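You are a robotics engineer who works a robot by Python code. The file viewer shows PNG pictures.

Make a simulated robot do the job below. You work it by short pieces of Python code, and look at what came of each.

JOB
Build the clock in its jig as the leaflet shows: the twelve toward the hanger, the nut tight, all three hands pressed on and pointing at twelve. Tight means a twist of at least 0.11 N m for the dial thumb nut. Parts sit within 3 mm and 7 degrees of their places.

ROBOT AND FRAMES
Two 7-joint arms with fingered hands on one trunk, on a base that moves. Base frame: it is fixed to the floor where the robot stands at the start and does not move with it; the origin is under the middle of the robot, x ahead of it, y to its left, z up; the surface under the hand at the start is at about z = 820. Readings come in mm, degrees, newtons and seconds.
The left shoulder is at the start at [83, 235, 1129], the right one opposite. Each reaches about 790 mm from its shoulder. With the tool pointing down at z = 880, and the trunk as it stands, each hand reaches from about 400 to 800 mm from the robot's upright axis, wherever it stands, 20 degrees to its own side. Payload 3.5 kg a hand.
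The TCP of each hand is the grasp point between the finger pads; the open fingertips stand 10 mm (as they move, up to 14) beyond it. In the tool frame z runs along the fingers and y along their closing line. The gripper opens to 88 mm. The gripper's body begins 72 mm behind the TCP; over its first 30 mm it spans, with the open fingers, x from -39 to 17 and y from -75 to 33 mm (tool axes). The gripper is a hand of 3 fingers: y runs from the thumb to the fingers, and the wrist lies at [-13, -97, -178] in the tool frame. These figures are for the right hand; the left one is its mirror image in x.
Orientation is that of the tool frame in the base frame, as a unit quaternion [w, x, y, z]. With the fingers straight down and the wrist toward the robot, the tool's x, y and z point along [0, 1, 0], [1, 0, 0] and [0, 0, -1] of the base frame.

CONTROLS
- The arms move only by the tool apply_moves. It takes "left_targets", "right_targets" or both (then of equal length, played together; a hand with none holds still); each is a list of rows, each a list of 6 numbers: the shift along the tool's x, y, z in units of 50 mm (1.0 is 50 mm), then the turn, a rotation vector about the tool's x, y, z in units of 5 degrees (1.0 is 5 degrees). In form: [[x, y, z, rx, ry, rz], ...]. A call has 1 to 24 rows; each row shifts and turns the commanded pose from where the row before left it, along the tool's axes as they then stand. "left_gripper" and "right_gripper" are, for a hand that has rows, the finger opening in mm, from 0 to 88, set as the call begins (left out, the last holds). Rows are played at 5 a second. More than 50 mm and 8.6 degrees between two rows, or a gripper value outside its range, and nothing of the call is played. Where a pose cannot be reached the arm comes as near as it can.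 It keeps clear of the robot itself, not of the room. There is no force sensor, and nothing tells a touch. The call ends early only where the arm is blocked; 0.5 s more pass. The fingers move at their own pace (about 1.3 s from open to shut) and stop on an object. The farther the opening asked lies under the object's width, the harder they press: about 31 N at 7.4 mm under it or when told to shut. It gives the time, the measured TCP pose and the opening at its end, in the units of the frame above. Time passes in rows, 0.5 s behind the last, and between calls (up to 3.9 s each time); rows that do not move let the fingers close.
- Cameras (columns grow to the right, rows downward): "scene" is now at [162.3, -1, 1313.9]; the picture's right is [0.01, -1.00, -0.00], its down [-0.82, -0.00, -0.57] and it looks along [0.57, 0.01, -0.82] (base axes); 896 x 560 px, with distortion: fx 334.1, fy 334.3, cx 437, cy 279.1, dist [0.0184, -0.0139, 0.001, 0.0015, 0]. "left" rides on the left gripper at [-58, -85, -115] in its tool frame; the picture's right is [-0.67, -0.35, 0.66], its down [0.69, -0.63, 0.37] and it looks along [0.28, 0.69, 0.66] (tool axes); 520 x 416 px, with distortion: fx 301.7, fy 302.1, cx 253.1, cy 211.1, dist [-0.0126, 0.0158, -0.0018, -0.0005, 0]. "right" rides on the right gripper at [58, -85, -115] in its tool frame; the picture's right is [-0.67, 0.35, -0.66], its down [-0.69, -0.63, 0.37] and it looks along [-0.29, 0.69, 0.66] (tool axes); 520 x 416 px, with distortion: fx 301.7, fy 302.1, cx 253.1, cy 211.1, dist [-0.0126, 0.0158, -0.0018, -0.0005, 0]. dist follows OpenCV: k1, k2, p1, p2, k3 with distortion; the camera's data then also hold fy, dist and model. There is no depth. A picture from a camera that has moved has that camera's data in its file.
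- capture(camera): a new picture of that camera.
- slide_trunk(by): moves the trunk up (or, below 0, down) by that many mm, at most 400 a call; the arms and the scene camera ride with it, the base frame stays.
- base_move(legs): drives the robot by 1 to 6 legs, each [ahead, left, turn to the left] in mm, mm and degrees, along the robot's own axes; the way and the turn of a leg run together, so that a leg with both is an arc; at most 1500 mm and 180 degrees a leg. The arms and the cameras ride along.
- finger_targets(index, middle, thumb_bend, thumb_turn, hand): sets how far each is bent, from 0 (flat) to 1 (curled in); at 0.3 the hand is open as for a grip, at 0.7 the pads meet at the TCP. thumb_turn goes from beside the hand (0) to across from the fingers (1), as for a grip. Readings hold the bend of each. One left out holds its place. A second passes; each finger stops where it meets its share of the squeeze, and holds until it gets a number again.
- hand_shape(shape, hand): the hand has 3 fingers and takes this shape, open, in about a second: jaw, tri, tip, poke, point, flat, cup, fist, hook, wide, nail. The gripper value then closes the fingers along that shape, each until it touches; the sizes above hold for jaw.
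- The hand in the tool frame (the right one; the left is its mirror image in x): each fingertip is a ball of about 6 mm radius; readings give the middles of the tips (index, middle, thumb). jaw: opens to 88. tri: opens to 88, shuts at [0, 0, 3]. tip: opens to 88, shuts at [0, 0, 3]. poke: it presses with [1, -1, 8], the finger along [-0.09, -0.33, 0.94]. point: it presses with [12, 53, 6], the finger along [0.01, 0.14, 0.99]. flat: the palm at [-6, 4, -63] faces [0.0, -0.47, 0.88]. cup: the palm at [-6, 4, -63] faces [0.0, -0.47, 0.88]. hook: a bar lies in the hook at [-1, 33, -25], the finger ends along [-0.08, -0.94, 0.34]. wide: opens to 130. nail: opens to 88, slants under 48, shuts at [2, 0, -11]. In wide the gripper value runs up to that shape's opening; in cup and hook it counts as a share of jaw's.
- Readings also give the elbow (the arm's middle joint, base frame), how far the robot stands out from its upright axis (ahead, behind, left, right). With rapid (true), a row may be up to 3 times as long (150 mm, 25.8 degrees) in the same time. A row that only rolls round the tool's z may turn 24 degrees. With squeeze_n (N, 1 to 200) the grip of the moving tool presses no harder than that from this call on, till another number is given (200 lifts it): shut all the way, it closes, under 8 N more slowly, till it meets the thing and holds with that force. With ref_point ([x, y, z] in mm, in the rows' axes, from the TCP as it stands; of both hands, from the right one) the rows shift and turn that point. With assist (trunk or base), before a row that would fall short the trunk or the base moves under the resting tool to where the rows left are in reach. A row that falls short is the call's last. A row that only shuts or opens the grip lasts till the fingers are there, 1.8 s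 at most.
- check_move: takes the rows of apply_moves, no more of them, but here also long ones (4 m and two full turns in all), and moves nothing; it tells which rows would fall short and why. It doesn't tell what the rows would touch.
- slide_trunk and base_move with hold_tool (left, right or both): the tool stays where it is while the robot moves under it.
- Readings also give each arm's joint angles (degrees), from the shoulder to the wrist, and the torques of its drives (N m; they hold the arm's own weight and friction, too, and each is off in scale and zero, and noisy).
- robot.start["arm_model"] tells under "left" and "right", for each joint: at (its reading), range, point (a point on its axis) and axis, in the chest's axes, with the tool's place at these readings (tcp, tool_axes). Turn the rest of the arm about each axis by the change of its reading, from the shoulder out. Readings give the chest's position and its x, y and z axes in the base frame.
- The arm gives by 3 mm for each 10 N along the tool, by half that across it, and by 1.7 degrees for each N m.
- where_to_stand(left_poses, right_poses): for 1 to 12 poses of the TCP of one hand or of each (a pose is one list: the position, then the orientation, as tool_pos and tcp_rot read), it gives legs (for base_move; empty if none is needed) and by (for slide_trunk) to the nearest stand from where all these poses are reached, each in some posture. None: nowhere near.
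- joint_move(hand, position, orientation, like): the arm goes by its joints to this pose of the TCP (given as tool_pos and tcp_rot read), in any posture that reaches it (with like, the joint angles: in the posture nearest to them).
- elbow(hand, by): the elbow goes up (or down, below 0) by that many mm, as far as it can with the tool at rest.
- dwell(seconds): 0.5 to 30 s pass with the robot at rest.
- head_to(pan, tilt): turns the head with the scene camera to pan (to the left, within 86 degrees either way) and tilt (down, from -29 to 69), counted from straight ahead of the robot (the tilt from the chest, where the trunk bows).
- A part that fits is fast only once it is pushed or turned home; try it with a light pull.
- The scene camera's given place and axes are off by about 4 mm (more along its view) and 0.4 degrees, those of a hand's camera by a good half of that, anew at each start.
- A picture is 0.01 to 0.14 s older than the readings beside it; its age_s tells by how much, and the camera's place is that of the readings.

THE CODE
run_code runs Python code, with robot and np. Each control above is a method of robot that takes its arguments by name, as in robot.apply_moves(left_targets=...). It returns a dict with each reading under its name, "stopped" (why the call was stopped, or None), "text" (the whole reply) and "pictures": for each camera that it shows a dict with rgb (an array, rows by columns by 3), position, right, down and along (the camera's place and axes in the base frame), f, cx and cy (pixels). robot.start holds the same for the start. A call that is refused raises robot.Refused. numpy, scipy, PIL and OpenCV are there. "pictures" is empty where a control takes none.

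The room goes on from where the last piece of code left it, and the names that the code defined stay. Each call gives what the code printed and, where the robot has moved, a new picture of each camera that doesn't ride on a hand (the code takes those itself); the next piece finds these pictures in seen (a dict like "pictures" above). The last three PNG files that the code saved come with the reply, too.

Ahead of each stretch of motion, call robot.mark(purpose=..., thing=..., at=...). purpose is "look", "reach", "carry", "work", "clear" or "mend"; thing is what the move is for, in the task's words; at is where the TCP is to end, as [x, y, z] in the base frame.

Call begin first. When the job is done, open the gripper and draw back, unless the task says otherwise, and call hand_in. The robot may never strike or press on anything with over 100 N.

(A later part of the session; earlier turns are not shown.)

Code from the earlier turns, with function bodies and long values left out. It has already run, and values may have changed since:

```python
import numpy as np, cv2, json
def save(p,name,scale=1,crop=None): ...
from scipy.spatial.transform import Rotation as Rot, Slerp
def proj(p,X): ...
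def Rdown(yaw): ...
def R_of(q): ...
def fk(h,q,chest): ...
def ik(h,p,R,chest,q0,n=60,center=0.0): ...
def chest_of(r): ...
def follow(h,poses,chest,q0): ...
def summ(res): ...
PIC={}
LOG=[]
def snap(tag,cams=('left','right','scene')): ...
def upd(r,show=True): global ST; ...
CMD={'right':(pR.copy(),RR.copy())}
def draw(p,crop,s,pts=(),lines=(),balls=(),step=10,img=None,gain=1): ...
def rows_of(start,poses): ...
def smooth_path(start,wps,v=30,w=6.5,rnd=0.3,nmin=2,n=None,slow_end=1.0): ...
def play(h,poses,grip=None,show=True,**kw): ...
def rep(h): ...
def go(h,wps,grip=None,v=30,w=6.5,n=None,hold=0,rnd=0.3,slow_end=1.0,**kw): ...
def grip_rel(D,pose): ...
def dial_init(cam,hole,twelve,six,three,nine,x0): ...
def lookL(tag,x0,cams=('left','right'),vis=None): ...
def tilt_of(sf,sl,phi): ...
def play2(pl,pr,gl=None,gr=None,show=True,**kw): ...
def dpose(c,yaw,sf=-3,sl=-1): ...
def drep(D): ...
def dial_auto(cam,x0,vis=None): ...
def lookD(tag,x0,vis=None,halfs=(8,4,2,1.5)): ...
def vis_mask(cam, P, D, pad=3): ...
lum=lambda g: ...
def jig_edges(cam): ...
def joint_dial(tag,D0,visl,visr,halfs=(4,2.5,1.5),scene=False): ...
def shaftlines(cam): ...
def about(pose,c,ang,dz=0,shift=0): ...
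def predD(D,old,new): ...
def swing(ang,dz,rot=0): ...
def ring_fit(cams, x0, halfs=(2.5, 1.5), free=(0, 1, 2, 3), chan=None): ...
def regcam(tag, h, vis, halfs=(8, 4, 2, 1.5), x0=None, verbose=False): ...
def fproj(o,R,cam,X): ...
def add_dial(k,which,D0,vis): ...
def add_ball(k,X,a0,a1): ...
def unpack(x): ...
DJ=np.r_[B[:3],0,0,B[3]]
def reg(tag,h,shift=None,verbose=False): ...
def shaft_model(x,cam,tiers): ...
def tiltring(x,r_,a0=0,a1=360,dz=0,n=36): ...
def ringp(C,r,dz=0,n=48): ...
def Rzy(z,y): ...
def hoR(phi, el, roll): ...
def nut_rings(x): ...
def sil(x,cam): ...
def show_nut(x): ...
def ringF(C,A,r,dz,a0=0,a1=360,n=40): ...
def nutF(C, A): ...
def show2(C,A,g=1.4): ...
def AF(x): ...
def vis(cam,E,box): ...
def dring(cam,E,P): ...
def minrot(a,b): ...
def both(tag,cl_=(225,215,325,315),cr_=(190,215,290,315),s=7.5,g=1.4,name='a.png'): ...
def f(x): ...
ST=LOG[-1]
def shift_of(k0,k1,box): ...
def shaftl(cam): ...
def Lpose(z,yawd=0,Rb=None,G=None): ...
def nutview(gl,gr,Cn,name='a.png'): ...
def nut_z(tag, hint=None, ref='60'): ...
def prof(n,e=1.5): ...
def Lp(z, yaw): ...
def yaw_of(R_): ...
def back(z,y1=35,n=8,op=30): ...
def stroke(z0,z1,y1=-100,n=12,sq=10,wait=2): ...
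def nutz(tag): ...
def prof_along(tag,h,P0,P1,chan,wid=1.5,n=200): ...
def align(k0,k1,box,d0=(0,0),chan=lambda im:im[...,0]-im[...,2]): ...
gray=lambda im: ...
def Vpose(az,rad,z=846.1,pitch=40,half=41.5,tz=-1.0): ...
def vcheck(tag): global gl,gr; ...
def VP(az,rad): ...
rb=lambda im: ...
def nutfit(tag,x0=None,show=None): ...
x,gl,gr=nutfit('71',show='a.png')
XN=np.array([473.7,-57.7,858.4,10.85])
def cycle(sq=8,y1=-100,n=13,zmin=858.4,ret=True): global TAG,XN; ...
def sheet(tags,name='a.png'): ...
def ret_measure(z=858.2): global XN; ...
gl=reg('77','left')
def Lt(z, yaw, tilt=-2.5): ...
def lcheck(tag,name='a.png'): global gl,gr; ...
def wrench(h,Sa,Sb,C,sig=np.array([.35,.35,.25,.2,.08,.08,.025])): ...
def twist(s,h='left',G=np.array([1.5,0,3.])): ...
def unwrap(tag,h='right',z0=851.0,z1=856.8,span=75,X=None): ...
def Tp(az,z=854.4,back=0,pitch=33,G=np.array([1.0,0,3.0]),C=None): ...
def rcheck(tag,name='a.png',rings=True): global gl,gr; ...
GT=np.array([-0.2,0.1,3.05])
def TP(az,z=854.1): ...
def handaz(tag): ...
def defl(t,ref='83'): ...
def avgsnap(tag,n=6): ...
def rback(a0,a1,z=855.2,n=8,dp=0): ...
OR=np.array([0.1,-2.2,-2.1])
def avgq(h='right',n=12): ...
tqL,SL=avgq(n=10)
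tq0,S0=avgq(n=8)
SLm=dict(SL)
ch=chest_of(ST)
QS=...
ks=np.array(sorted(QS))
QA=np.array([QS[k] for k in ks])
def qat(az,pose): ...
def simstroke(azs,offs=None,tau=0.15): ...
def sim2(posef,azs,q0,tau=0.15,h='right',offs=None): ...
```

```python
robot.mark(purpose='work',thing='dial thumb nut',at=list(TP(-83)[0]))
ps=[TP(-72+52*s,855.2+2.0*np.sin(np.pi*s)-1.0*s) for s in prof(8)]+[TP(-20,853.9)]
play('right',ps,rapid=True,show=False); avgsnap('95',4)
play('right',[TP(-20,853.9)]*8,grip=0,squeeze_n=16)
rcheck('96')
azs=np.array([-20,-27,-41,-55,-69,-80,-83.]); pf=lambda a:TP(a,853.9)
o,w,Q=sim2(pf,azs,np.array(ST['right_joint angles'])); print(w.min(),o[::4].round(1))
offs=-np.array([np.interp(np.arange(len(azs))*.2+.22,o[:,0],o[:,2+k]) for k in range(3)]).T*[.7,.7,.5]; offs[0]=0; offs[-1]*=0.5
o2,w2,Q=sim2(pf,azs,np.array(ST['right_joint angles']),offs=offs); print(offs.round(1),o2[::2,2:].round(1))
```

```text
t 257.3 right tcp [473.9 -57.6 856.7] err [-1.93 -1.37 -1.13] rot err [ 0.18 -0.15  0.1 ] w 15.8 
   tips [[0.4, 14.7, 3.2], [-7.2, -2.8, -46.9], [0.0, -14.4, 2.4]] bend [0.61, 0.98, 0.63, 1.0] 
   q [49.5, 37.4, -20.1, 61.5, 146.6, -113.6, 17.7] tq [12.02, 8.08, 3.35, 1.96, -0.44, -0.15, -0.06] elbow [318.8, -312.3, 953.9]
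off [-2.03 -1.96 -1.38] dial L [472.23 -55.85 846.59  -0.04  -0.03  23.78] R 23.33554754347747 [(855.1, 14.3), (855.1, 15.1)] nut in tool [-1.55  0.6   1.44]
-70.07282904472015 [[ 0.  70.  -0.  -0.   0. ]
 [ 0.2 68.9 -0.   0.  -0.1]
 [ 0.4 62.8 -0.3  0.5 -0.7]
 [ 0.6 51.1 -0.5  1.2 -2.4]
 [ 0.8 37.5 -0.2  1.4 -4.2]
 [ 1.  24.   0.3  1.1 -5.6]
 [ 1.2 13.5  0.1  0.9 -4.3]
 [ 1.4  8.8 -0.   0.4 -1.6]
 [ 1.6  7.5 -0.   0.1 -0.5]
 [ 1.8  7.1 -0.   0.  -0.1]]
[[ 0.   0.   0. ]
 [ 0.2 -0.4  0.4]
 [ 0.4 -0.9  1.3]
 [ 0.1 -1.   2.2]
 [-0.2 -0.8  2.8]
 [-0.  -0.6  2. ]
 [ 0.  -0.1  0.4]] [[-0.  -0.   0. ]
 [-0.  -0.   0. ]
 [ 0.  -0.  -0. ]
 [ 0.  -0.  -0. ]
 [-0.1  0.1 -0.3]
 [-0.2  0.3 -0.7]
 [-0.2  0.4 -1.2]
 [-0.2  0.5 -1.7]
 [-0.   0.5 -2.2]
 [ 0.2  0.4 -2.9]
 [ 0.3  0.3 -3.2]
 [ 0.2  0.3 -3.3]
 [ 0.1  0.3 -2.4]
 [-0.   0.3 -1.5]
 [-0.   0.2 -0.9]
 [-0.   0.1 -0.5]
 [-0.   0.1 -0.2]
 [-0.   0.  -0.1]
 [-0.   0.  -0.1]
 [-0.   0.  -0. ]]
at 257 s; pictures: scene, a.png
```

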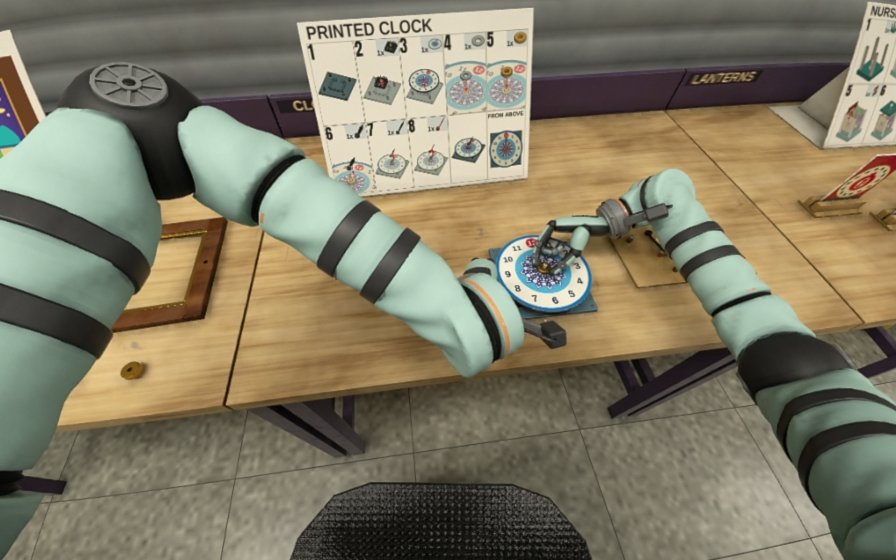

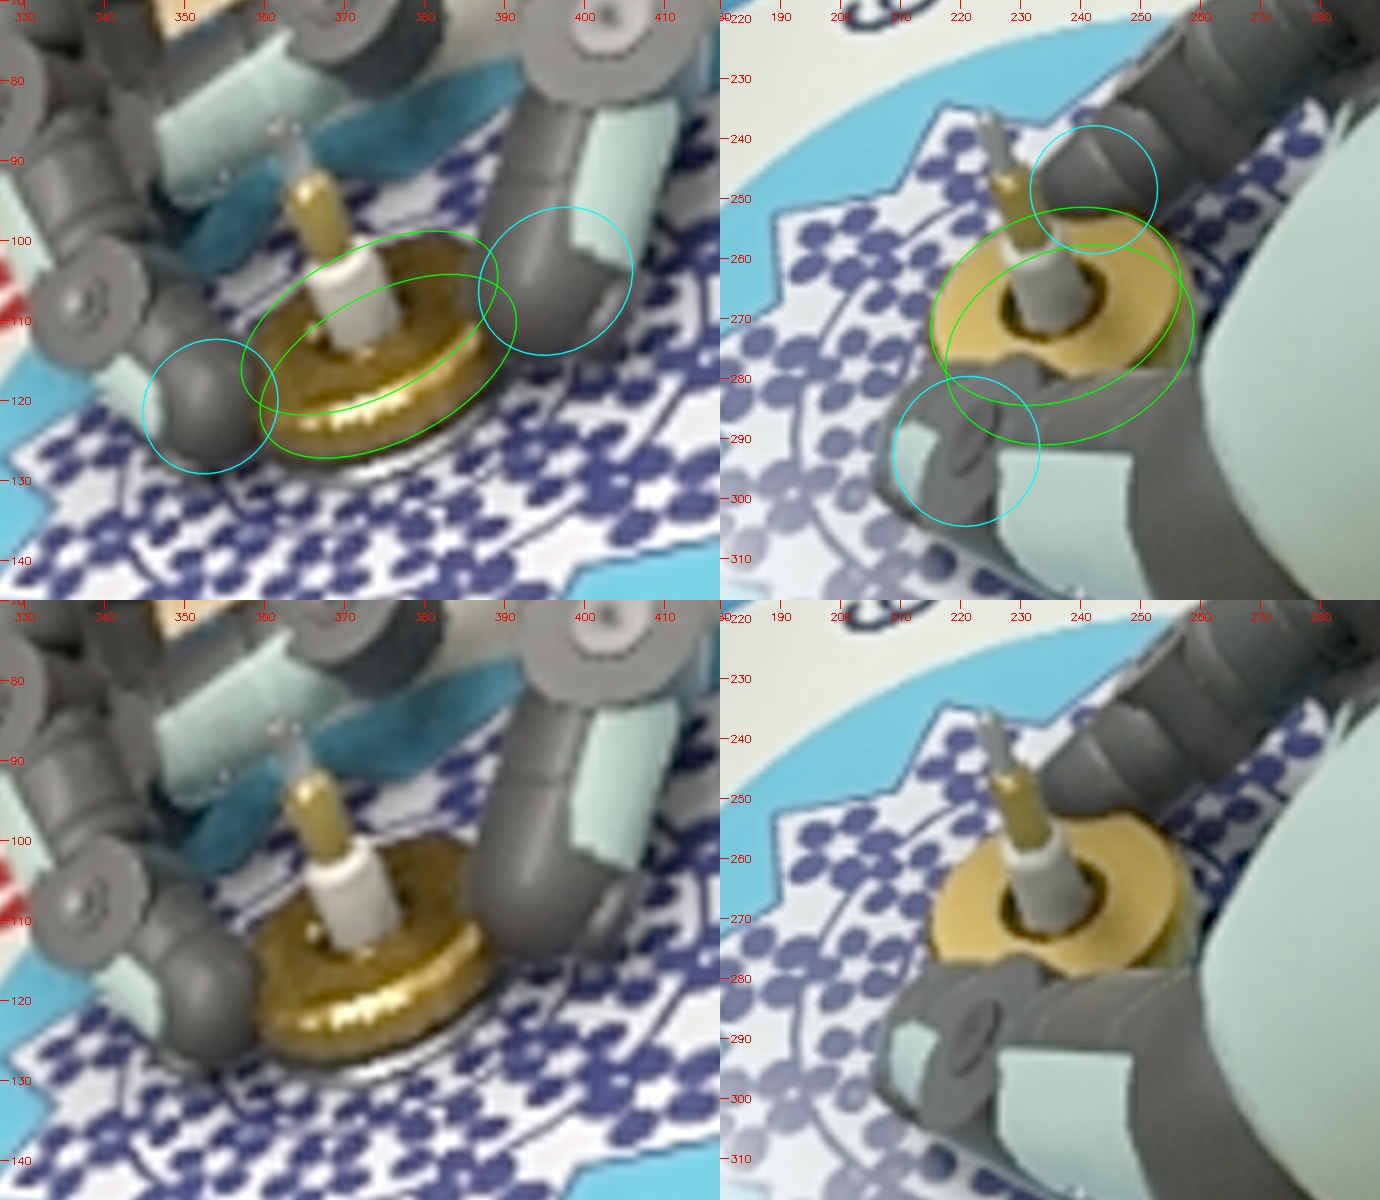

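```python
ps=[]
for a,o_ in zip(azs,offs):
    s=np.clip((-20-a)/50,0,1); OR=np.array([-1.0,-2.1,-2.1])*(1-s)+np.array([-0.35,-2.7,-2.2])*s
    p_,R_=TP(a,853.9); ps.append((p_+o_,R_))
ps.append(TP(-83,853.9))
play('right',ps,rapid=True); avgsnap('97',4); rcheck('97c','b.png'); defl('97','96'); print(twist(ST,'right',GT)[0])
play('right',[TP(-83,853.9),TP(-83,855),TP(-83,857)],grip=32); avgsnap('98',4)
print(reg('98','left')['D'])
save(np.vstack([draw(PIC[t+'_l'],(352,108,392,132),18,img=PIC[t+'_l']['avg'],gain=1.3) for t in('95','97','98')]),'a.png',1)
```

```text
t 259.1 right tcp [471.5 -57.3 859.5] err [-2.71 -0.06  1.57] rot err [0.23 0.09 0.33] w 12.5 
   tips [[1.3, 9.3, 2.9], [-7.4, -1.3, -50.4], [4.4, -7.8, 0.9]] bend [0.69, 1.0, 0.65, 1.0] 
   q [13.9, 35.0, -5.1, 114.6, 73.6, -57.3, 62.5] tq [1.06, 6.67, 1.72, -0.67, -1.2, -1.55, -0.32] elbow [167.3, -382.0, 866.0]
off [-1.4  -0.8   1.71] dial L [472.35 -56.52 847.45   0.    -0.07  23.6 ] R 23.46150044130448 [(859.1, 8.8), (862.9, 9.1)] nut in tool [-4.19  0.92  3.22]
97 thumb [ 1.11 -9.79] index [-4.77  4.08]
0.08809743893283152
t 261.0 right tcp [471.3 -58.4 859. ] err [-2.91 -1.16 -2.03] rot err [-0.14  0.23  0.05] w 30.5 
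   tips [[0.1, 21.5, 3.9], [-7.8, -4.0, -40.6], [-0.3, -24.0, 2.9]] bend [0.54, 0.93, 0.55, 1.0] 
   q [13.8, 35.0, -5.0, 115.1, 73.1, -57.6, 63.2] tq [6.93, 6.25, 3.29, 3.79, 0.2, 0.49, -0.01] elbow [168.0, -381.8, 865.5]
[472.82 -55.37 847.47  -0.04  -0.06  23.67]
at 261 s; pictures: scene, b.png, a.png
```

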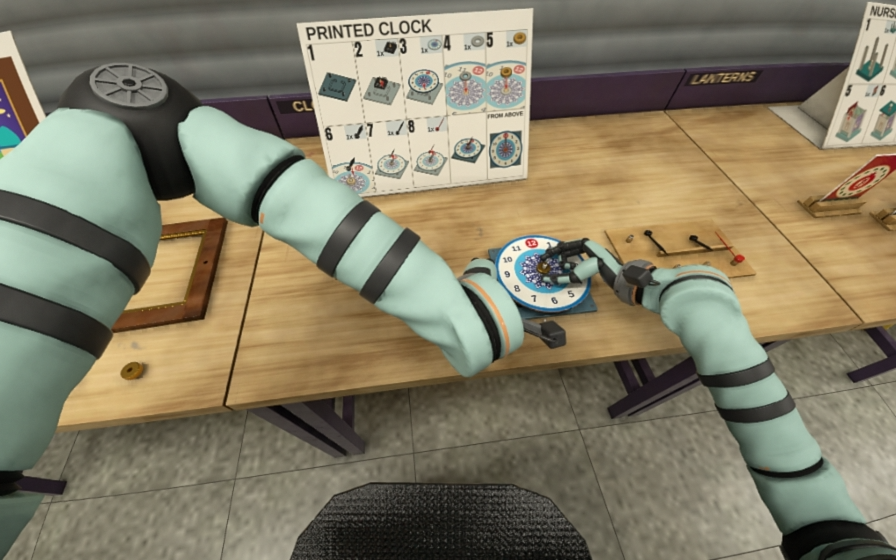

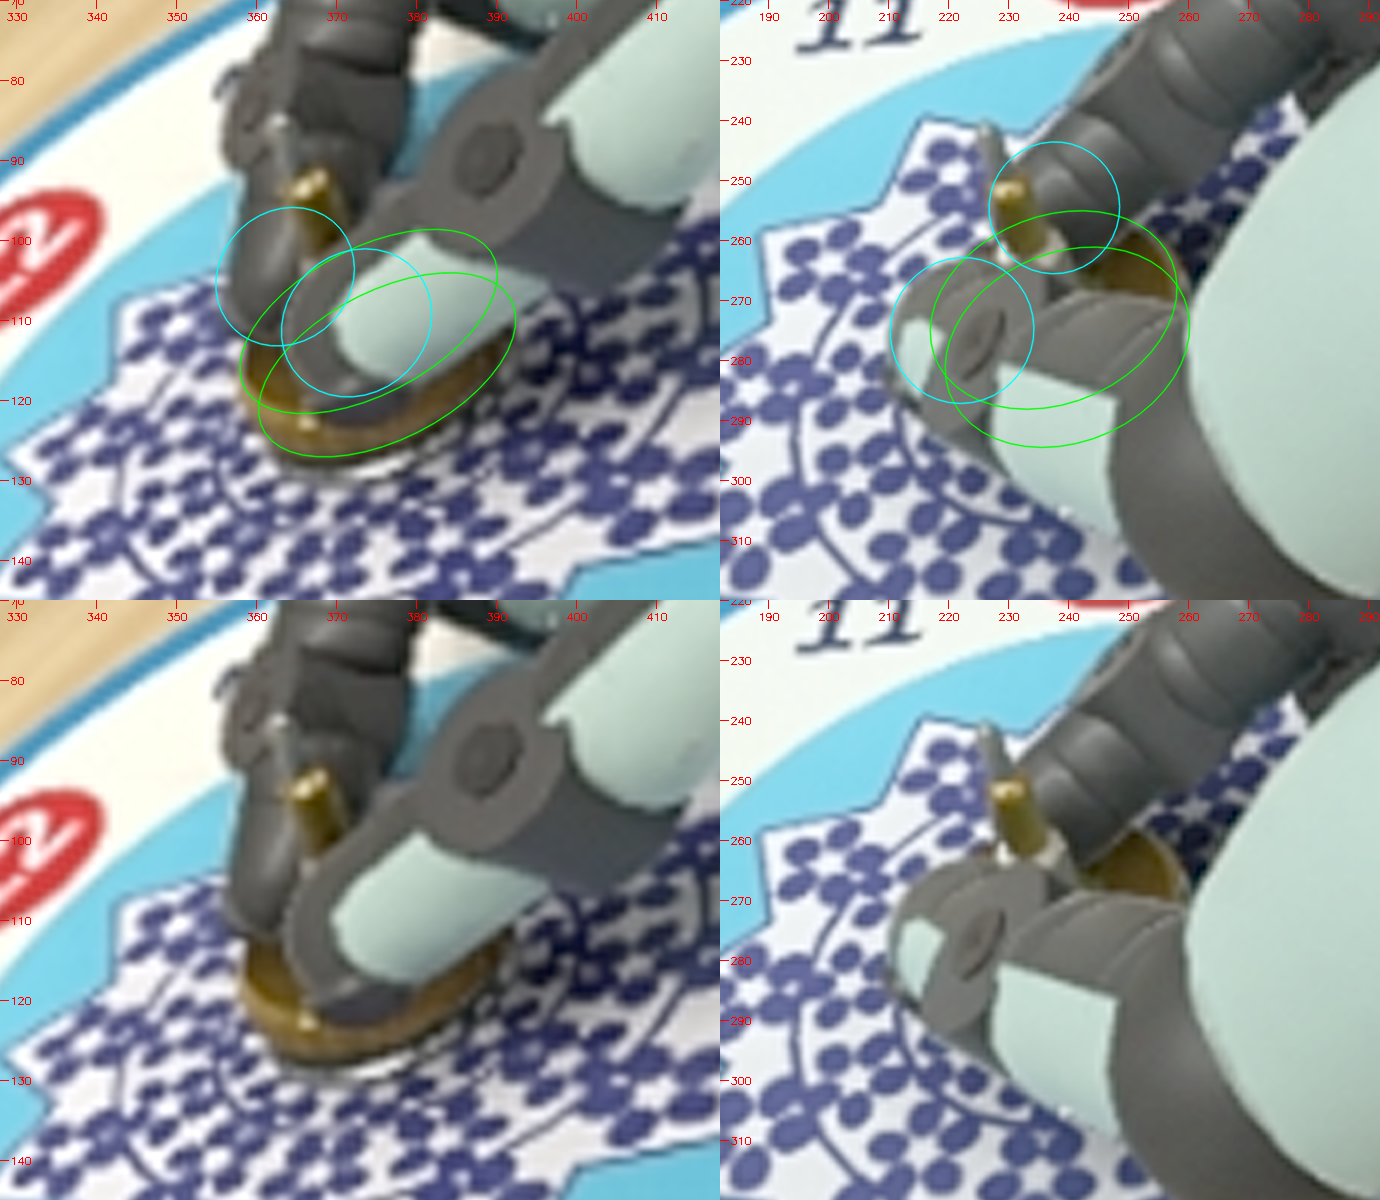

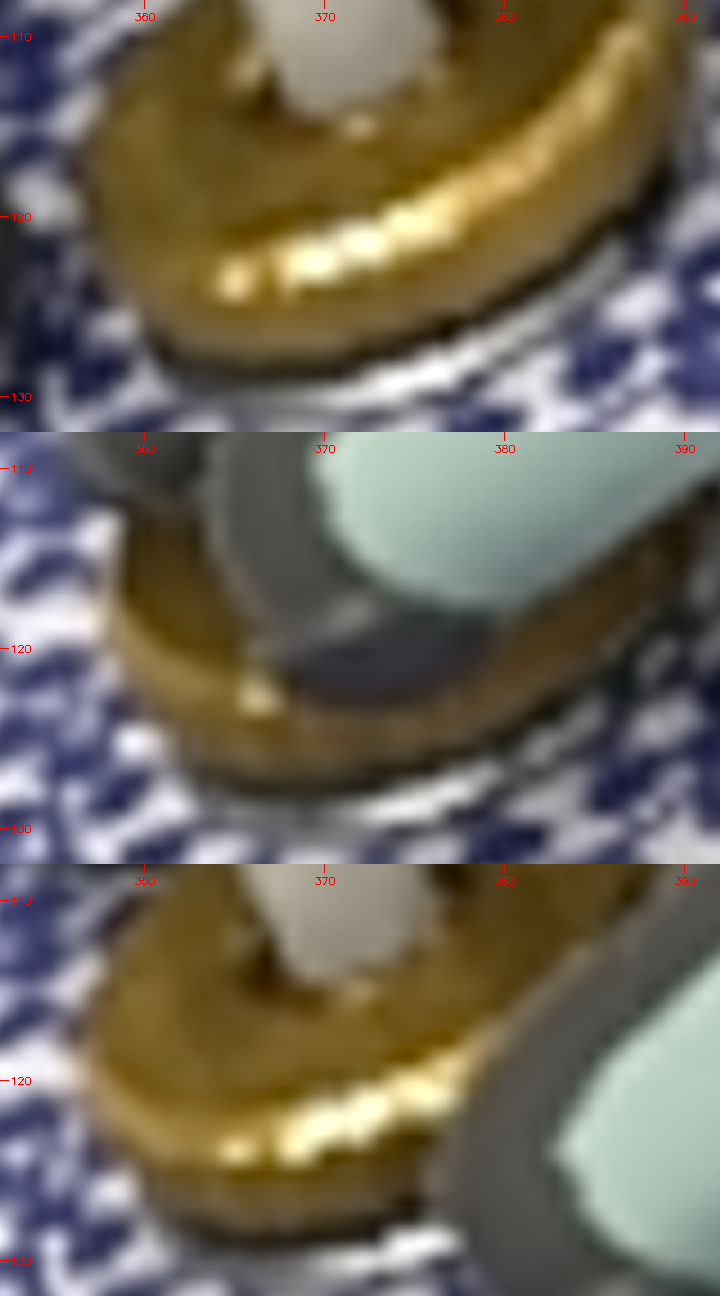

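```python
GJ=np.array([-1.3,-0.3,2.85]); ORV=np.array([-0.8,-1.3,-1.0])
def JP(z,yaw,tilt=0.0):
    R_=Rdown(yaw)@Rot.from_rotvec(np.radians([tilt,0,0])).as_matrix(); return (np.r_[XN[:2],z]-R_@GJ-ORV,R_)
mid=Tp(-62,z=878,pitch=55,G=GT)
wps=[TP(-83,866),mid,JP(892,115)]
ps=smooth_path(CMD['right'],wps,v=15,w=9.5); a=follow('right',ps,chest_of(ST),ST['right_joint angles']); print(len(ps),summ(a),a[-1][0].round())
t=robot.check_move(right_targets=rows_of(CMD['right'],ps))['text']; print(t)
if t.startswith('every'):
    robot.mark(purpose='work',thing='dial thumb nut',at=list(JP(854.6,25)[0]))
    play('right',ps,rapid=True,show=False)
    r=robot.hand_shape(shape='jaw',hand='right'); upd(r,False)
    go('right',[JP(858.5,115)],grip=30,n=8,slow_end=1.5)
    def jcheck(tag,name='a.png'):
        global gl,gr
        snap(tag,('left','right')); gl=reg(tag,'left'); gr=reg(tag,'right'); pt,Rt=gr['tool']; tl=[pt+Rt@np.array(t) for t in ST['right_fingertips']]
        print('off',pt-CMD['right'][0],'dial L',gl['D'],'R',gr['D'],[(float(t[2].round(1)),float(np.linalg.norm(t[:2]-XN[:2]).round(1))) for t in tl],'nut in tool',Rt.T@(XN[:3]-[0,0,2]-pt))
        L_=[ringp(XN,10.9),ringp(XN,11,-5)]; ul=proj(gl,XN[:3]).ravel().astype(int); ur=proj(gr,XN[:3]).ravel().astype(int)
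        save(np.vstack([np.hstack([draw(gl,(ul[0]-45,ul[1]-40,ul[0]+45,ul[1]+35),8,gain=1.5,**kw)[:600],draw(gr,(ur[0]-55,ur[1]-50,ur[0]+55,ur[1]+50),6,gain=1.7,**kw)[:600]]) for kw in(dict(lines=L_,balls=[(t,5.8) for t in tl]),{})]),name,1)
    DJ[5]=23.6; jcheck('99')
```

```text
18 (e0 m29 s0.32 z874) [  57.   50.  -33.   90.  131. -103.  -26.]
every row is in reach
right fingertips at the last pose, as now bent (base frame): [[462.0, -38.0, 890.0], [480.0, -59.0, 934.0], [482.0, -80.0, 891.0]]
t 268.1 right tcp [471.7 -57.3 860.7] err [-1.45 -0.83 -1.65] rot err [ 0.31  0.19 -0.29] w 31.2 
   tips [[5.4, 20.4, 2.9], [-8.8, 20.1, 3.5], [0.0, -21.3, 2.5]] bend [0.57, 0.57, 0.55, 1.0] 
   q [49.7, 42.4, -23.6, 89.8, 124.6, -111.6, -24.0] tq [12.6, 6.11, 4.58, 2.88, 0.32, 0.28, 0.07] elbow [318.1, -333.9, 964.9]
off [-1.01 -2.01 -2.83] dial L [472.2  -55.97 847.7   -0.13   0.08  23.72] R [472.56 -54.94 848.31  -0.01   0.18  23.77] [(856.7, 21.4), (856.1, 21.1), (856.9, 21.6)] nut in tool [-1.78  0.23  5.16]
at 268 s; pictures: scene, a.png
```

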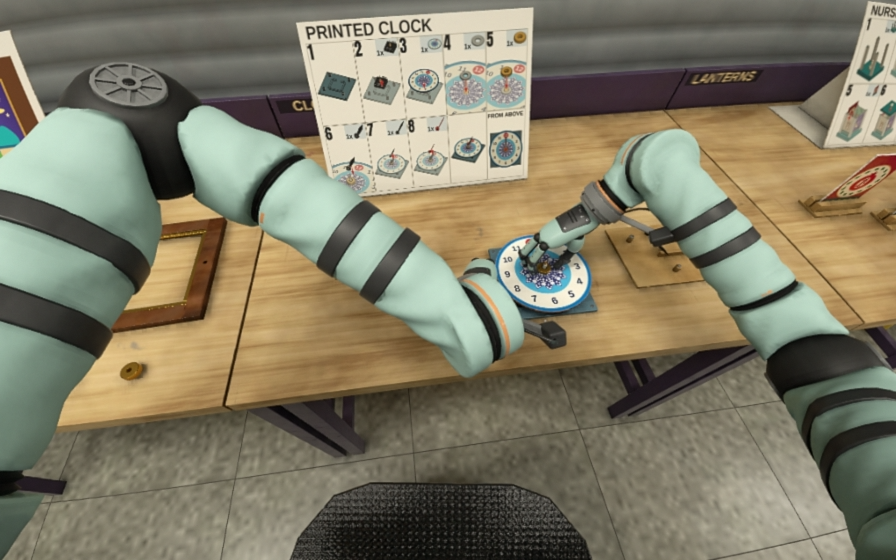

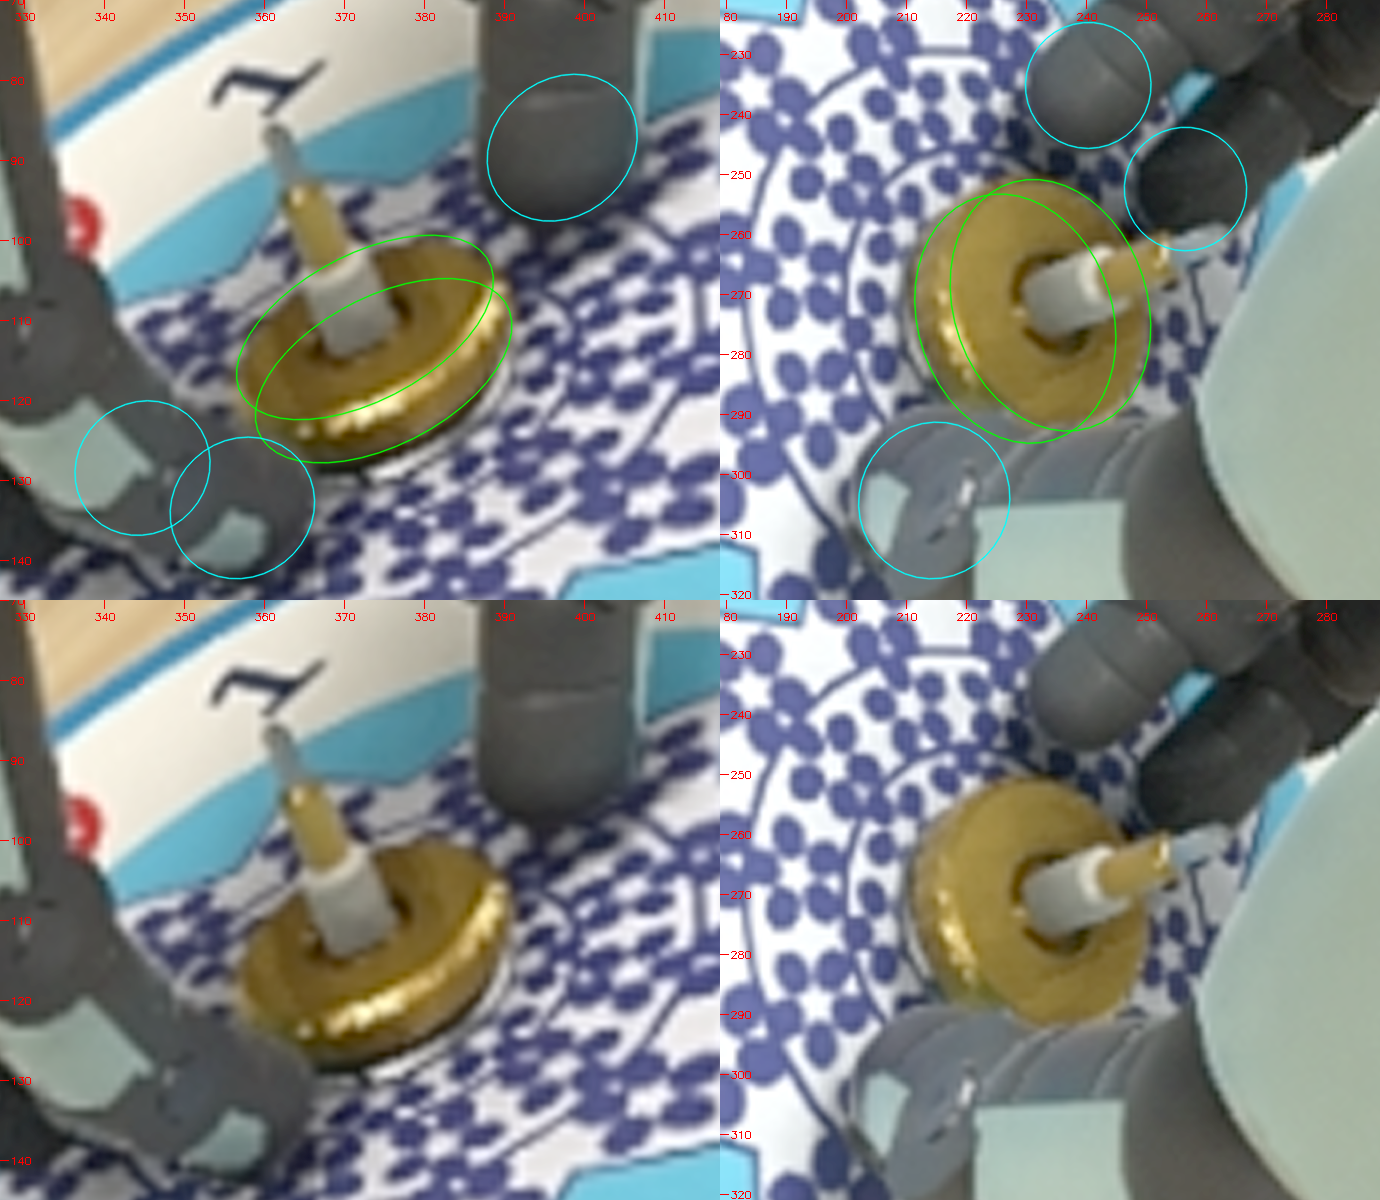

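```python
import inspect
print(CMD['right'], ORV, GJ, XN, DJ)
rep('right')
```

```text
(array([473.15, -56.47, 862.35]), array([[-0.91, -0.42,  0.  ],
       [-0.42,  0.91,  0.  ],
       [ 0.  ,  0.  , -1.  ]])) [-0.8 -1.3 -1. ] [-1.3  -0.3   2.85] [473.66 -57.49 856.37  10.8 ] [473.32 -56.89 847.77   0.     0.    23.6 ]
t 268.1 right tcp [471.7 -57.3 860.7] err [-1.45 -0.83 -1.65] rot err [ 0.31  0.19 -0.29] w 31.2 
   tips [[5.4, 20.4, 2.9], [-8.8, 20.1, 3.5], [0.0, -21.3, 2.5]] bend [0.57, 0.57, 0.55, 1.0] 
   q [49.7, 42.4, -23.6, 89.8, 124.6, -111.6, -24.0] tq [12.6, 6.11, 4.58, 2.88, 0.32, 0.28, 0.07] elbow [318.1, -333.9, 964.9]
at 268 s; pictures: none, as the robot has not moved
```

```python
ORV=np.array([-0.8,-1.8,-2.3])
T=JP(854.9,115); print(T[0],CMD['right'][0])
robot.mark(purpose='work',thing='dial thumb nut',at=[float(a) for a in T[0]])
ps=smooth_path(CMD['right'],[T],n=2)
play('right',ps+[T]*3,grip=0,squeeze_n=18)
jcheck('100')
```

```text
[473.15 -55.97 860.05] [473.15 -56.47 862.35]
t 269.6 right tcp [472.3 -57.4 857.6] err [-0.85 -1.43 -2.45] rot err [ 0.31  0.19 -0.29] w 17.1 
   tips [[4.7, 12.6, 2.7], [-8.8, 12.8, 2.5], [1.5, -14.1, 1.9]] bend [0.64, 0.64, 0.62, 1.0] 
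   q [49.6, 42.3, -23.6, 89.7, 124.4, -111.5, -24.2] tq [13.24, 5.54, 4.68, 2.53, 0.25, 0.31, 0.01] elbow [317.9, -333.2, 964.5]
off [-1.04 -2.34 -2.  ] dial L [472.38 -55.93 847.59  -0.12   0.06  22.03] R [473.42 -55.48 848.16   0.12   0.12  23.87] [(855.4, 14.1), (855.6, 14.5), (856.1, 14.6)] nut in tool [-1.75  0.09  3.68]
at 270 s; pictures: scene, a.png
```

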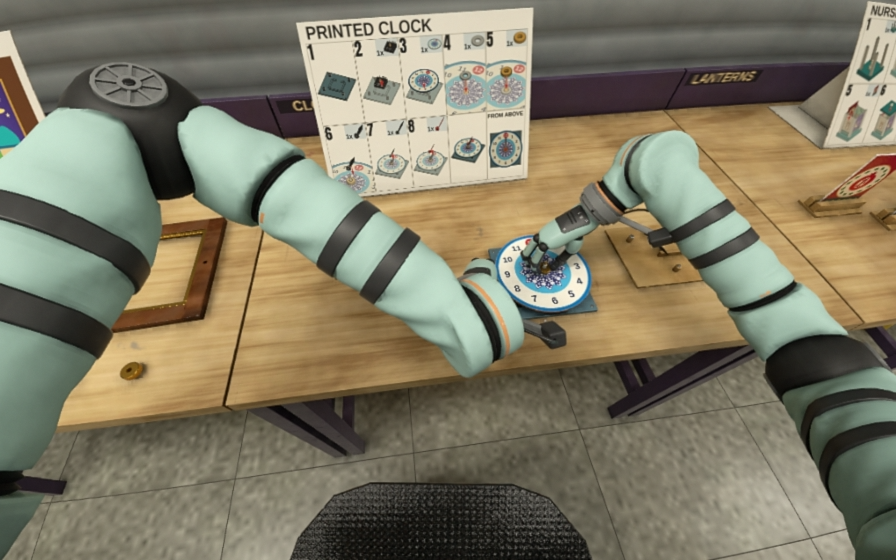

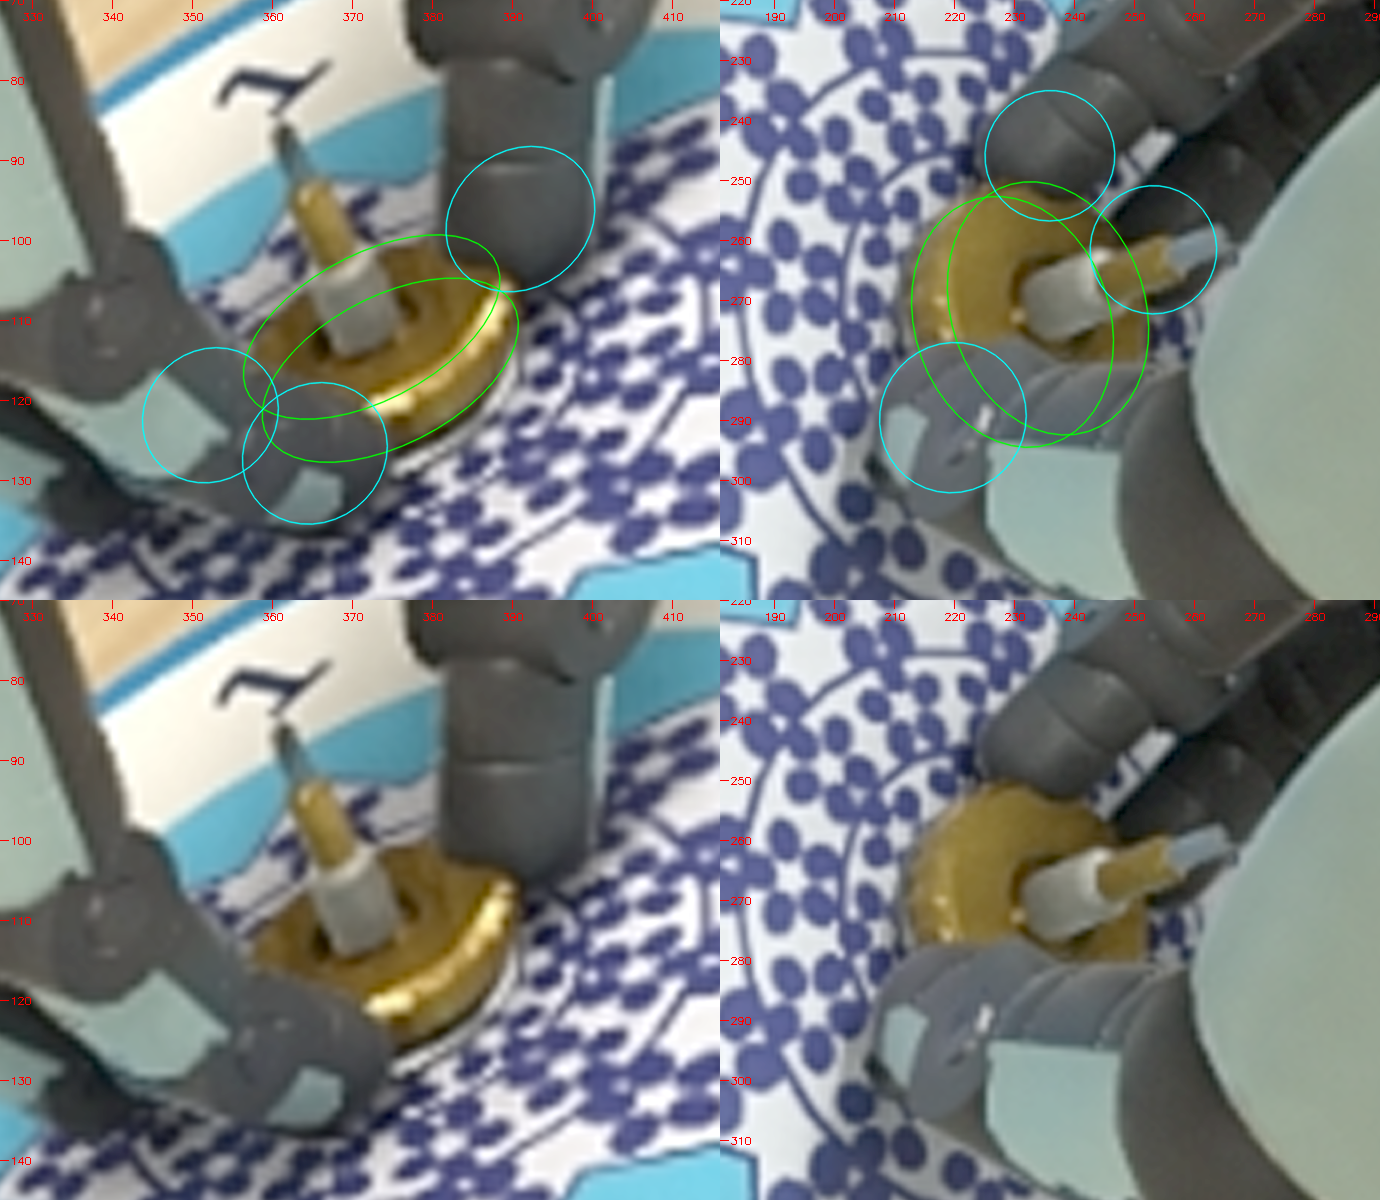

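```python
print(reg('99','left')['D'],reg('99','right')['D'])
robot.mark(purpose='work',thing='dial thumb nut',at=[float(a) for a in JP(854.4,25)[0]])
ys=115-np.cumsum([10,23.5,23.5,23.5,9.5])
ps=[JP(854.3,y) for y in ys]
r=play('right',ps,rapid=True)
snap('101',('left','right'))
print(twist(ST,'right',GJ)[0], twist(LOG[-2],'right',GJ)[0])
jcheck('101')
```

```text
[472.21 -55.96 847.7   -0.14   0.08  23.71] [472.56 -54.94 848.3   -0.01   0.19  23.76]
t 271.1 right tcp [473.1 -50.2 859.9] err [-1.08  4.19  0.45] rot err [ 0.29 -0.18  0.07] w 10.6 
   tips [[5.1, 4.3, 1.3], [-8.9, 11.5, 1.9], [7.9, 1.0, -2.7]] bend [0.71, 0.67, 0.66, 0.98] 
   q [38.4, 39.9, -25.5, 120.1, 64.6, -108.5, 74.3] tq [5.34, 8.87, 4.43, 0.07, -0.89, -2.15, -0.36] elbow [274.3, -345.2, 920.6]
-0.026049012672889196 -0.0065622076509221075
off [-0.19  5.66 -4.43] dial L [470.32 -56.35 851.99   0.95  -0.59  21.76] R [472.93 -58.11 852.71   1.02   0.61  23.82] [(853.7, 15.3), (853.3, 15.5), (857.7, 16.5)] nut in tool [-7.8  -4.    0.68]
at 271 s; pictures: scene, a.png
```

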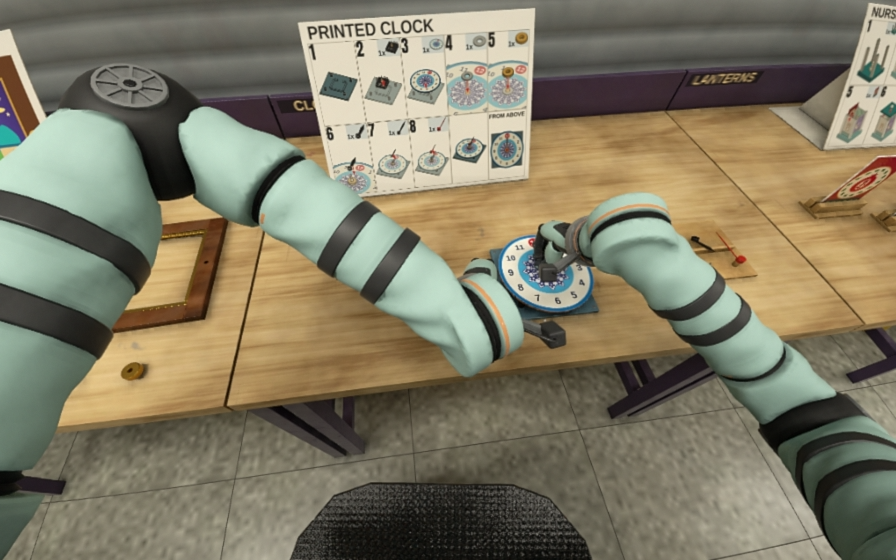

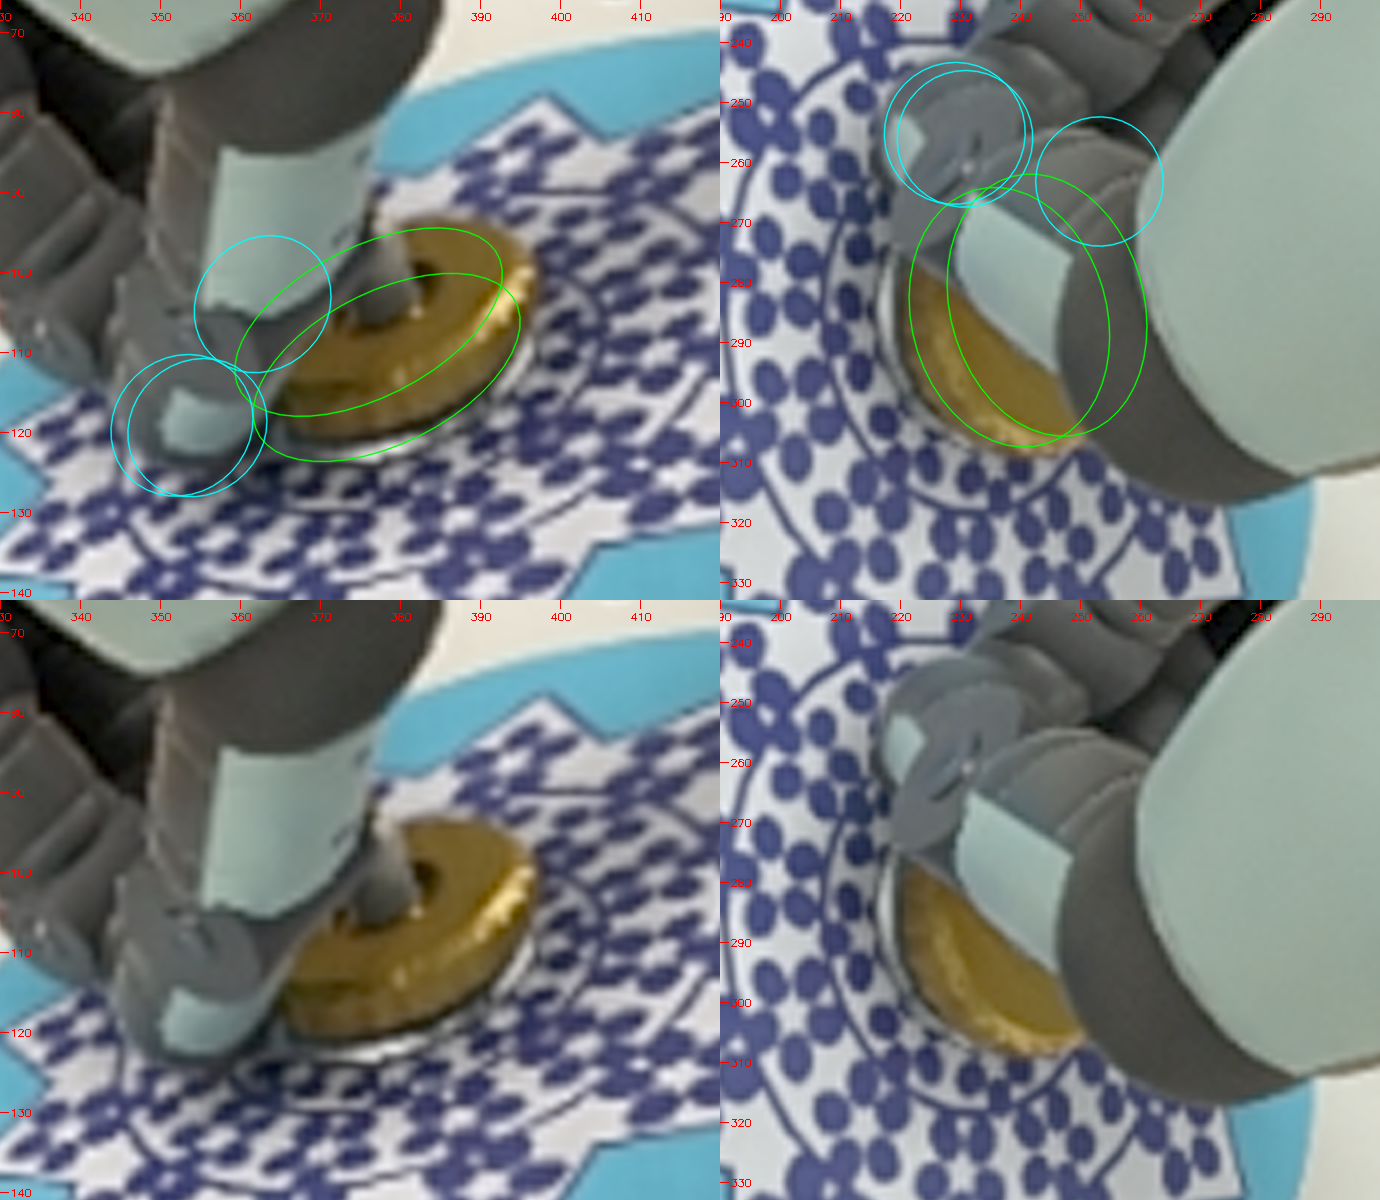

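```python
robot.mark(purpose='clear',thing='dial thumb nut',at=[float(a) for a in CMD['right'][0]])
T=CMD['right']
play('right',[T]*2,grip=34)
jcheck('102')
```

```text
t 272.5 right tcp [473.8 -56.2 857.5] err [-0.38 -1.81 -1.95] rot err [-0.06 -0.1   0.16] w 34.2 
   tips [[5.1, 22.7, 4.3], [-9.7, 22.5, 3.5], [-0.2, -23.8, 2.9]] bend [0.54, 0.54, 0.54, 1.0] 
   q [38.2, 40.1, -25.3, 120.0, 64.9, -108.6, 73.8] tq [9.37, 4.38, 3.78, 2.51, -0.13, 0.19, 0.01] elbow [278.5, -347.2, 921.2]
off [-0.46 -2.06 -1.44] dial L [473.1  -56.3  848.08  -0.06   0.03  23.58] R [473.02 -56.8  847.44  -0.05  -0.06  23.82] [(853.7, 24.0), (854.5, 24.6), (855.1, 23.3)] nut in tool [-0.92 -0.51  3.64]
at 273 s; pictures: scene, a.png
```

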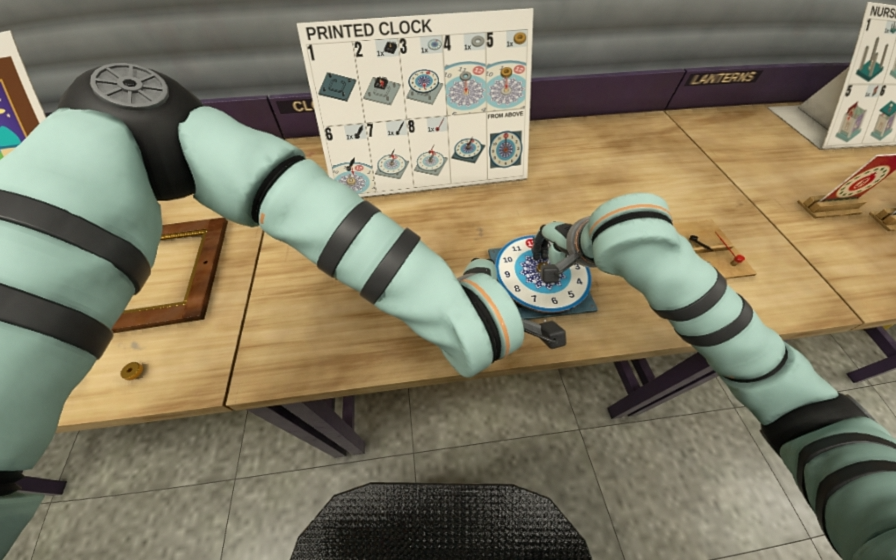

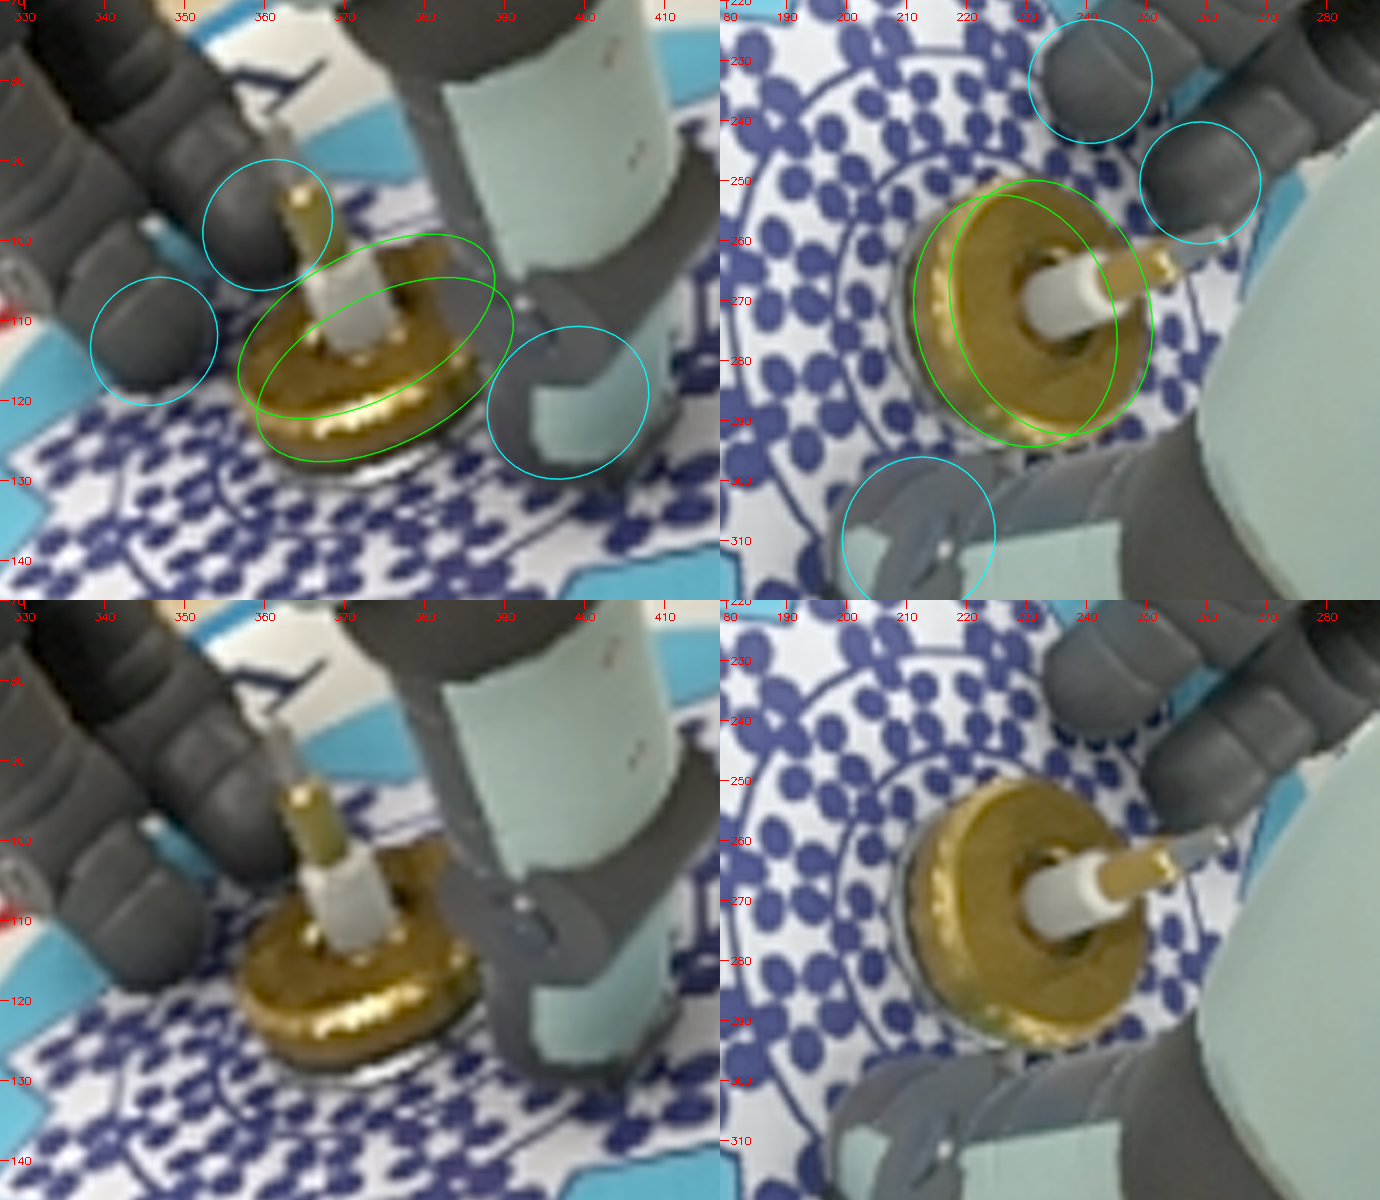

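```python
avgsnap('102',6) if False else None
ks=[k for k in PIC if k.endswith('_l')][-14:]; print(ks)
ims=[]
for k in ['96_l','98_l','99_l','100_l','102_l']:
    if k not in PIC: continue
    g=reg(k[:-2],'left'); u=proj(g,XN[:3]).ravel()
    im=PIC[k].get('avg',PIC[k]['rgb']).astype(np.float32)
    M=np.array([[14,0,-14*(u[0]-22)],[0,14,-14*(u[1]-16)]],float)
    o=cv2.warpAffine(im,M,(44*14,38*14),flags=cv2.INTER_CUBIC); o=np.clip(o,0,255).astype(np.uint8); cv2.putText(o,k,(10,30),0,1,(255,0,0),2); ims.append(o)
while len(ims)<6: ims.append(ims[-1]*0)
save(np.vstack([np.hstack(ims[:3]),np.hstack(ims[3:6])]),'a.png',1)
```

```text
['91_l', '92_l', '93_l', '94_l', '94c_l', '95_l', '96_l', '97_l', '97c_l', '98_l', '99_l', '100_l', '101_l', '102_l']
at 273 s; pictures: a.png
```

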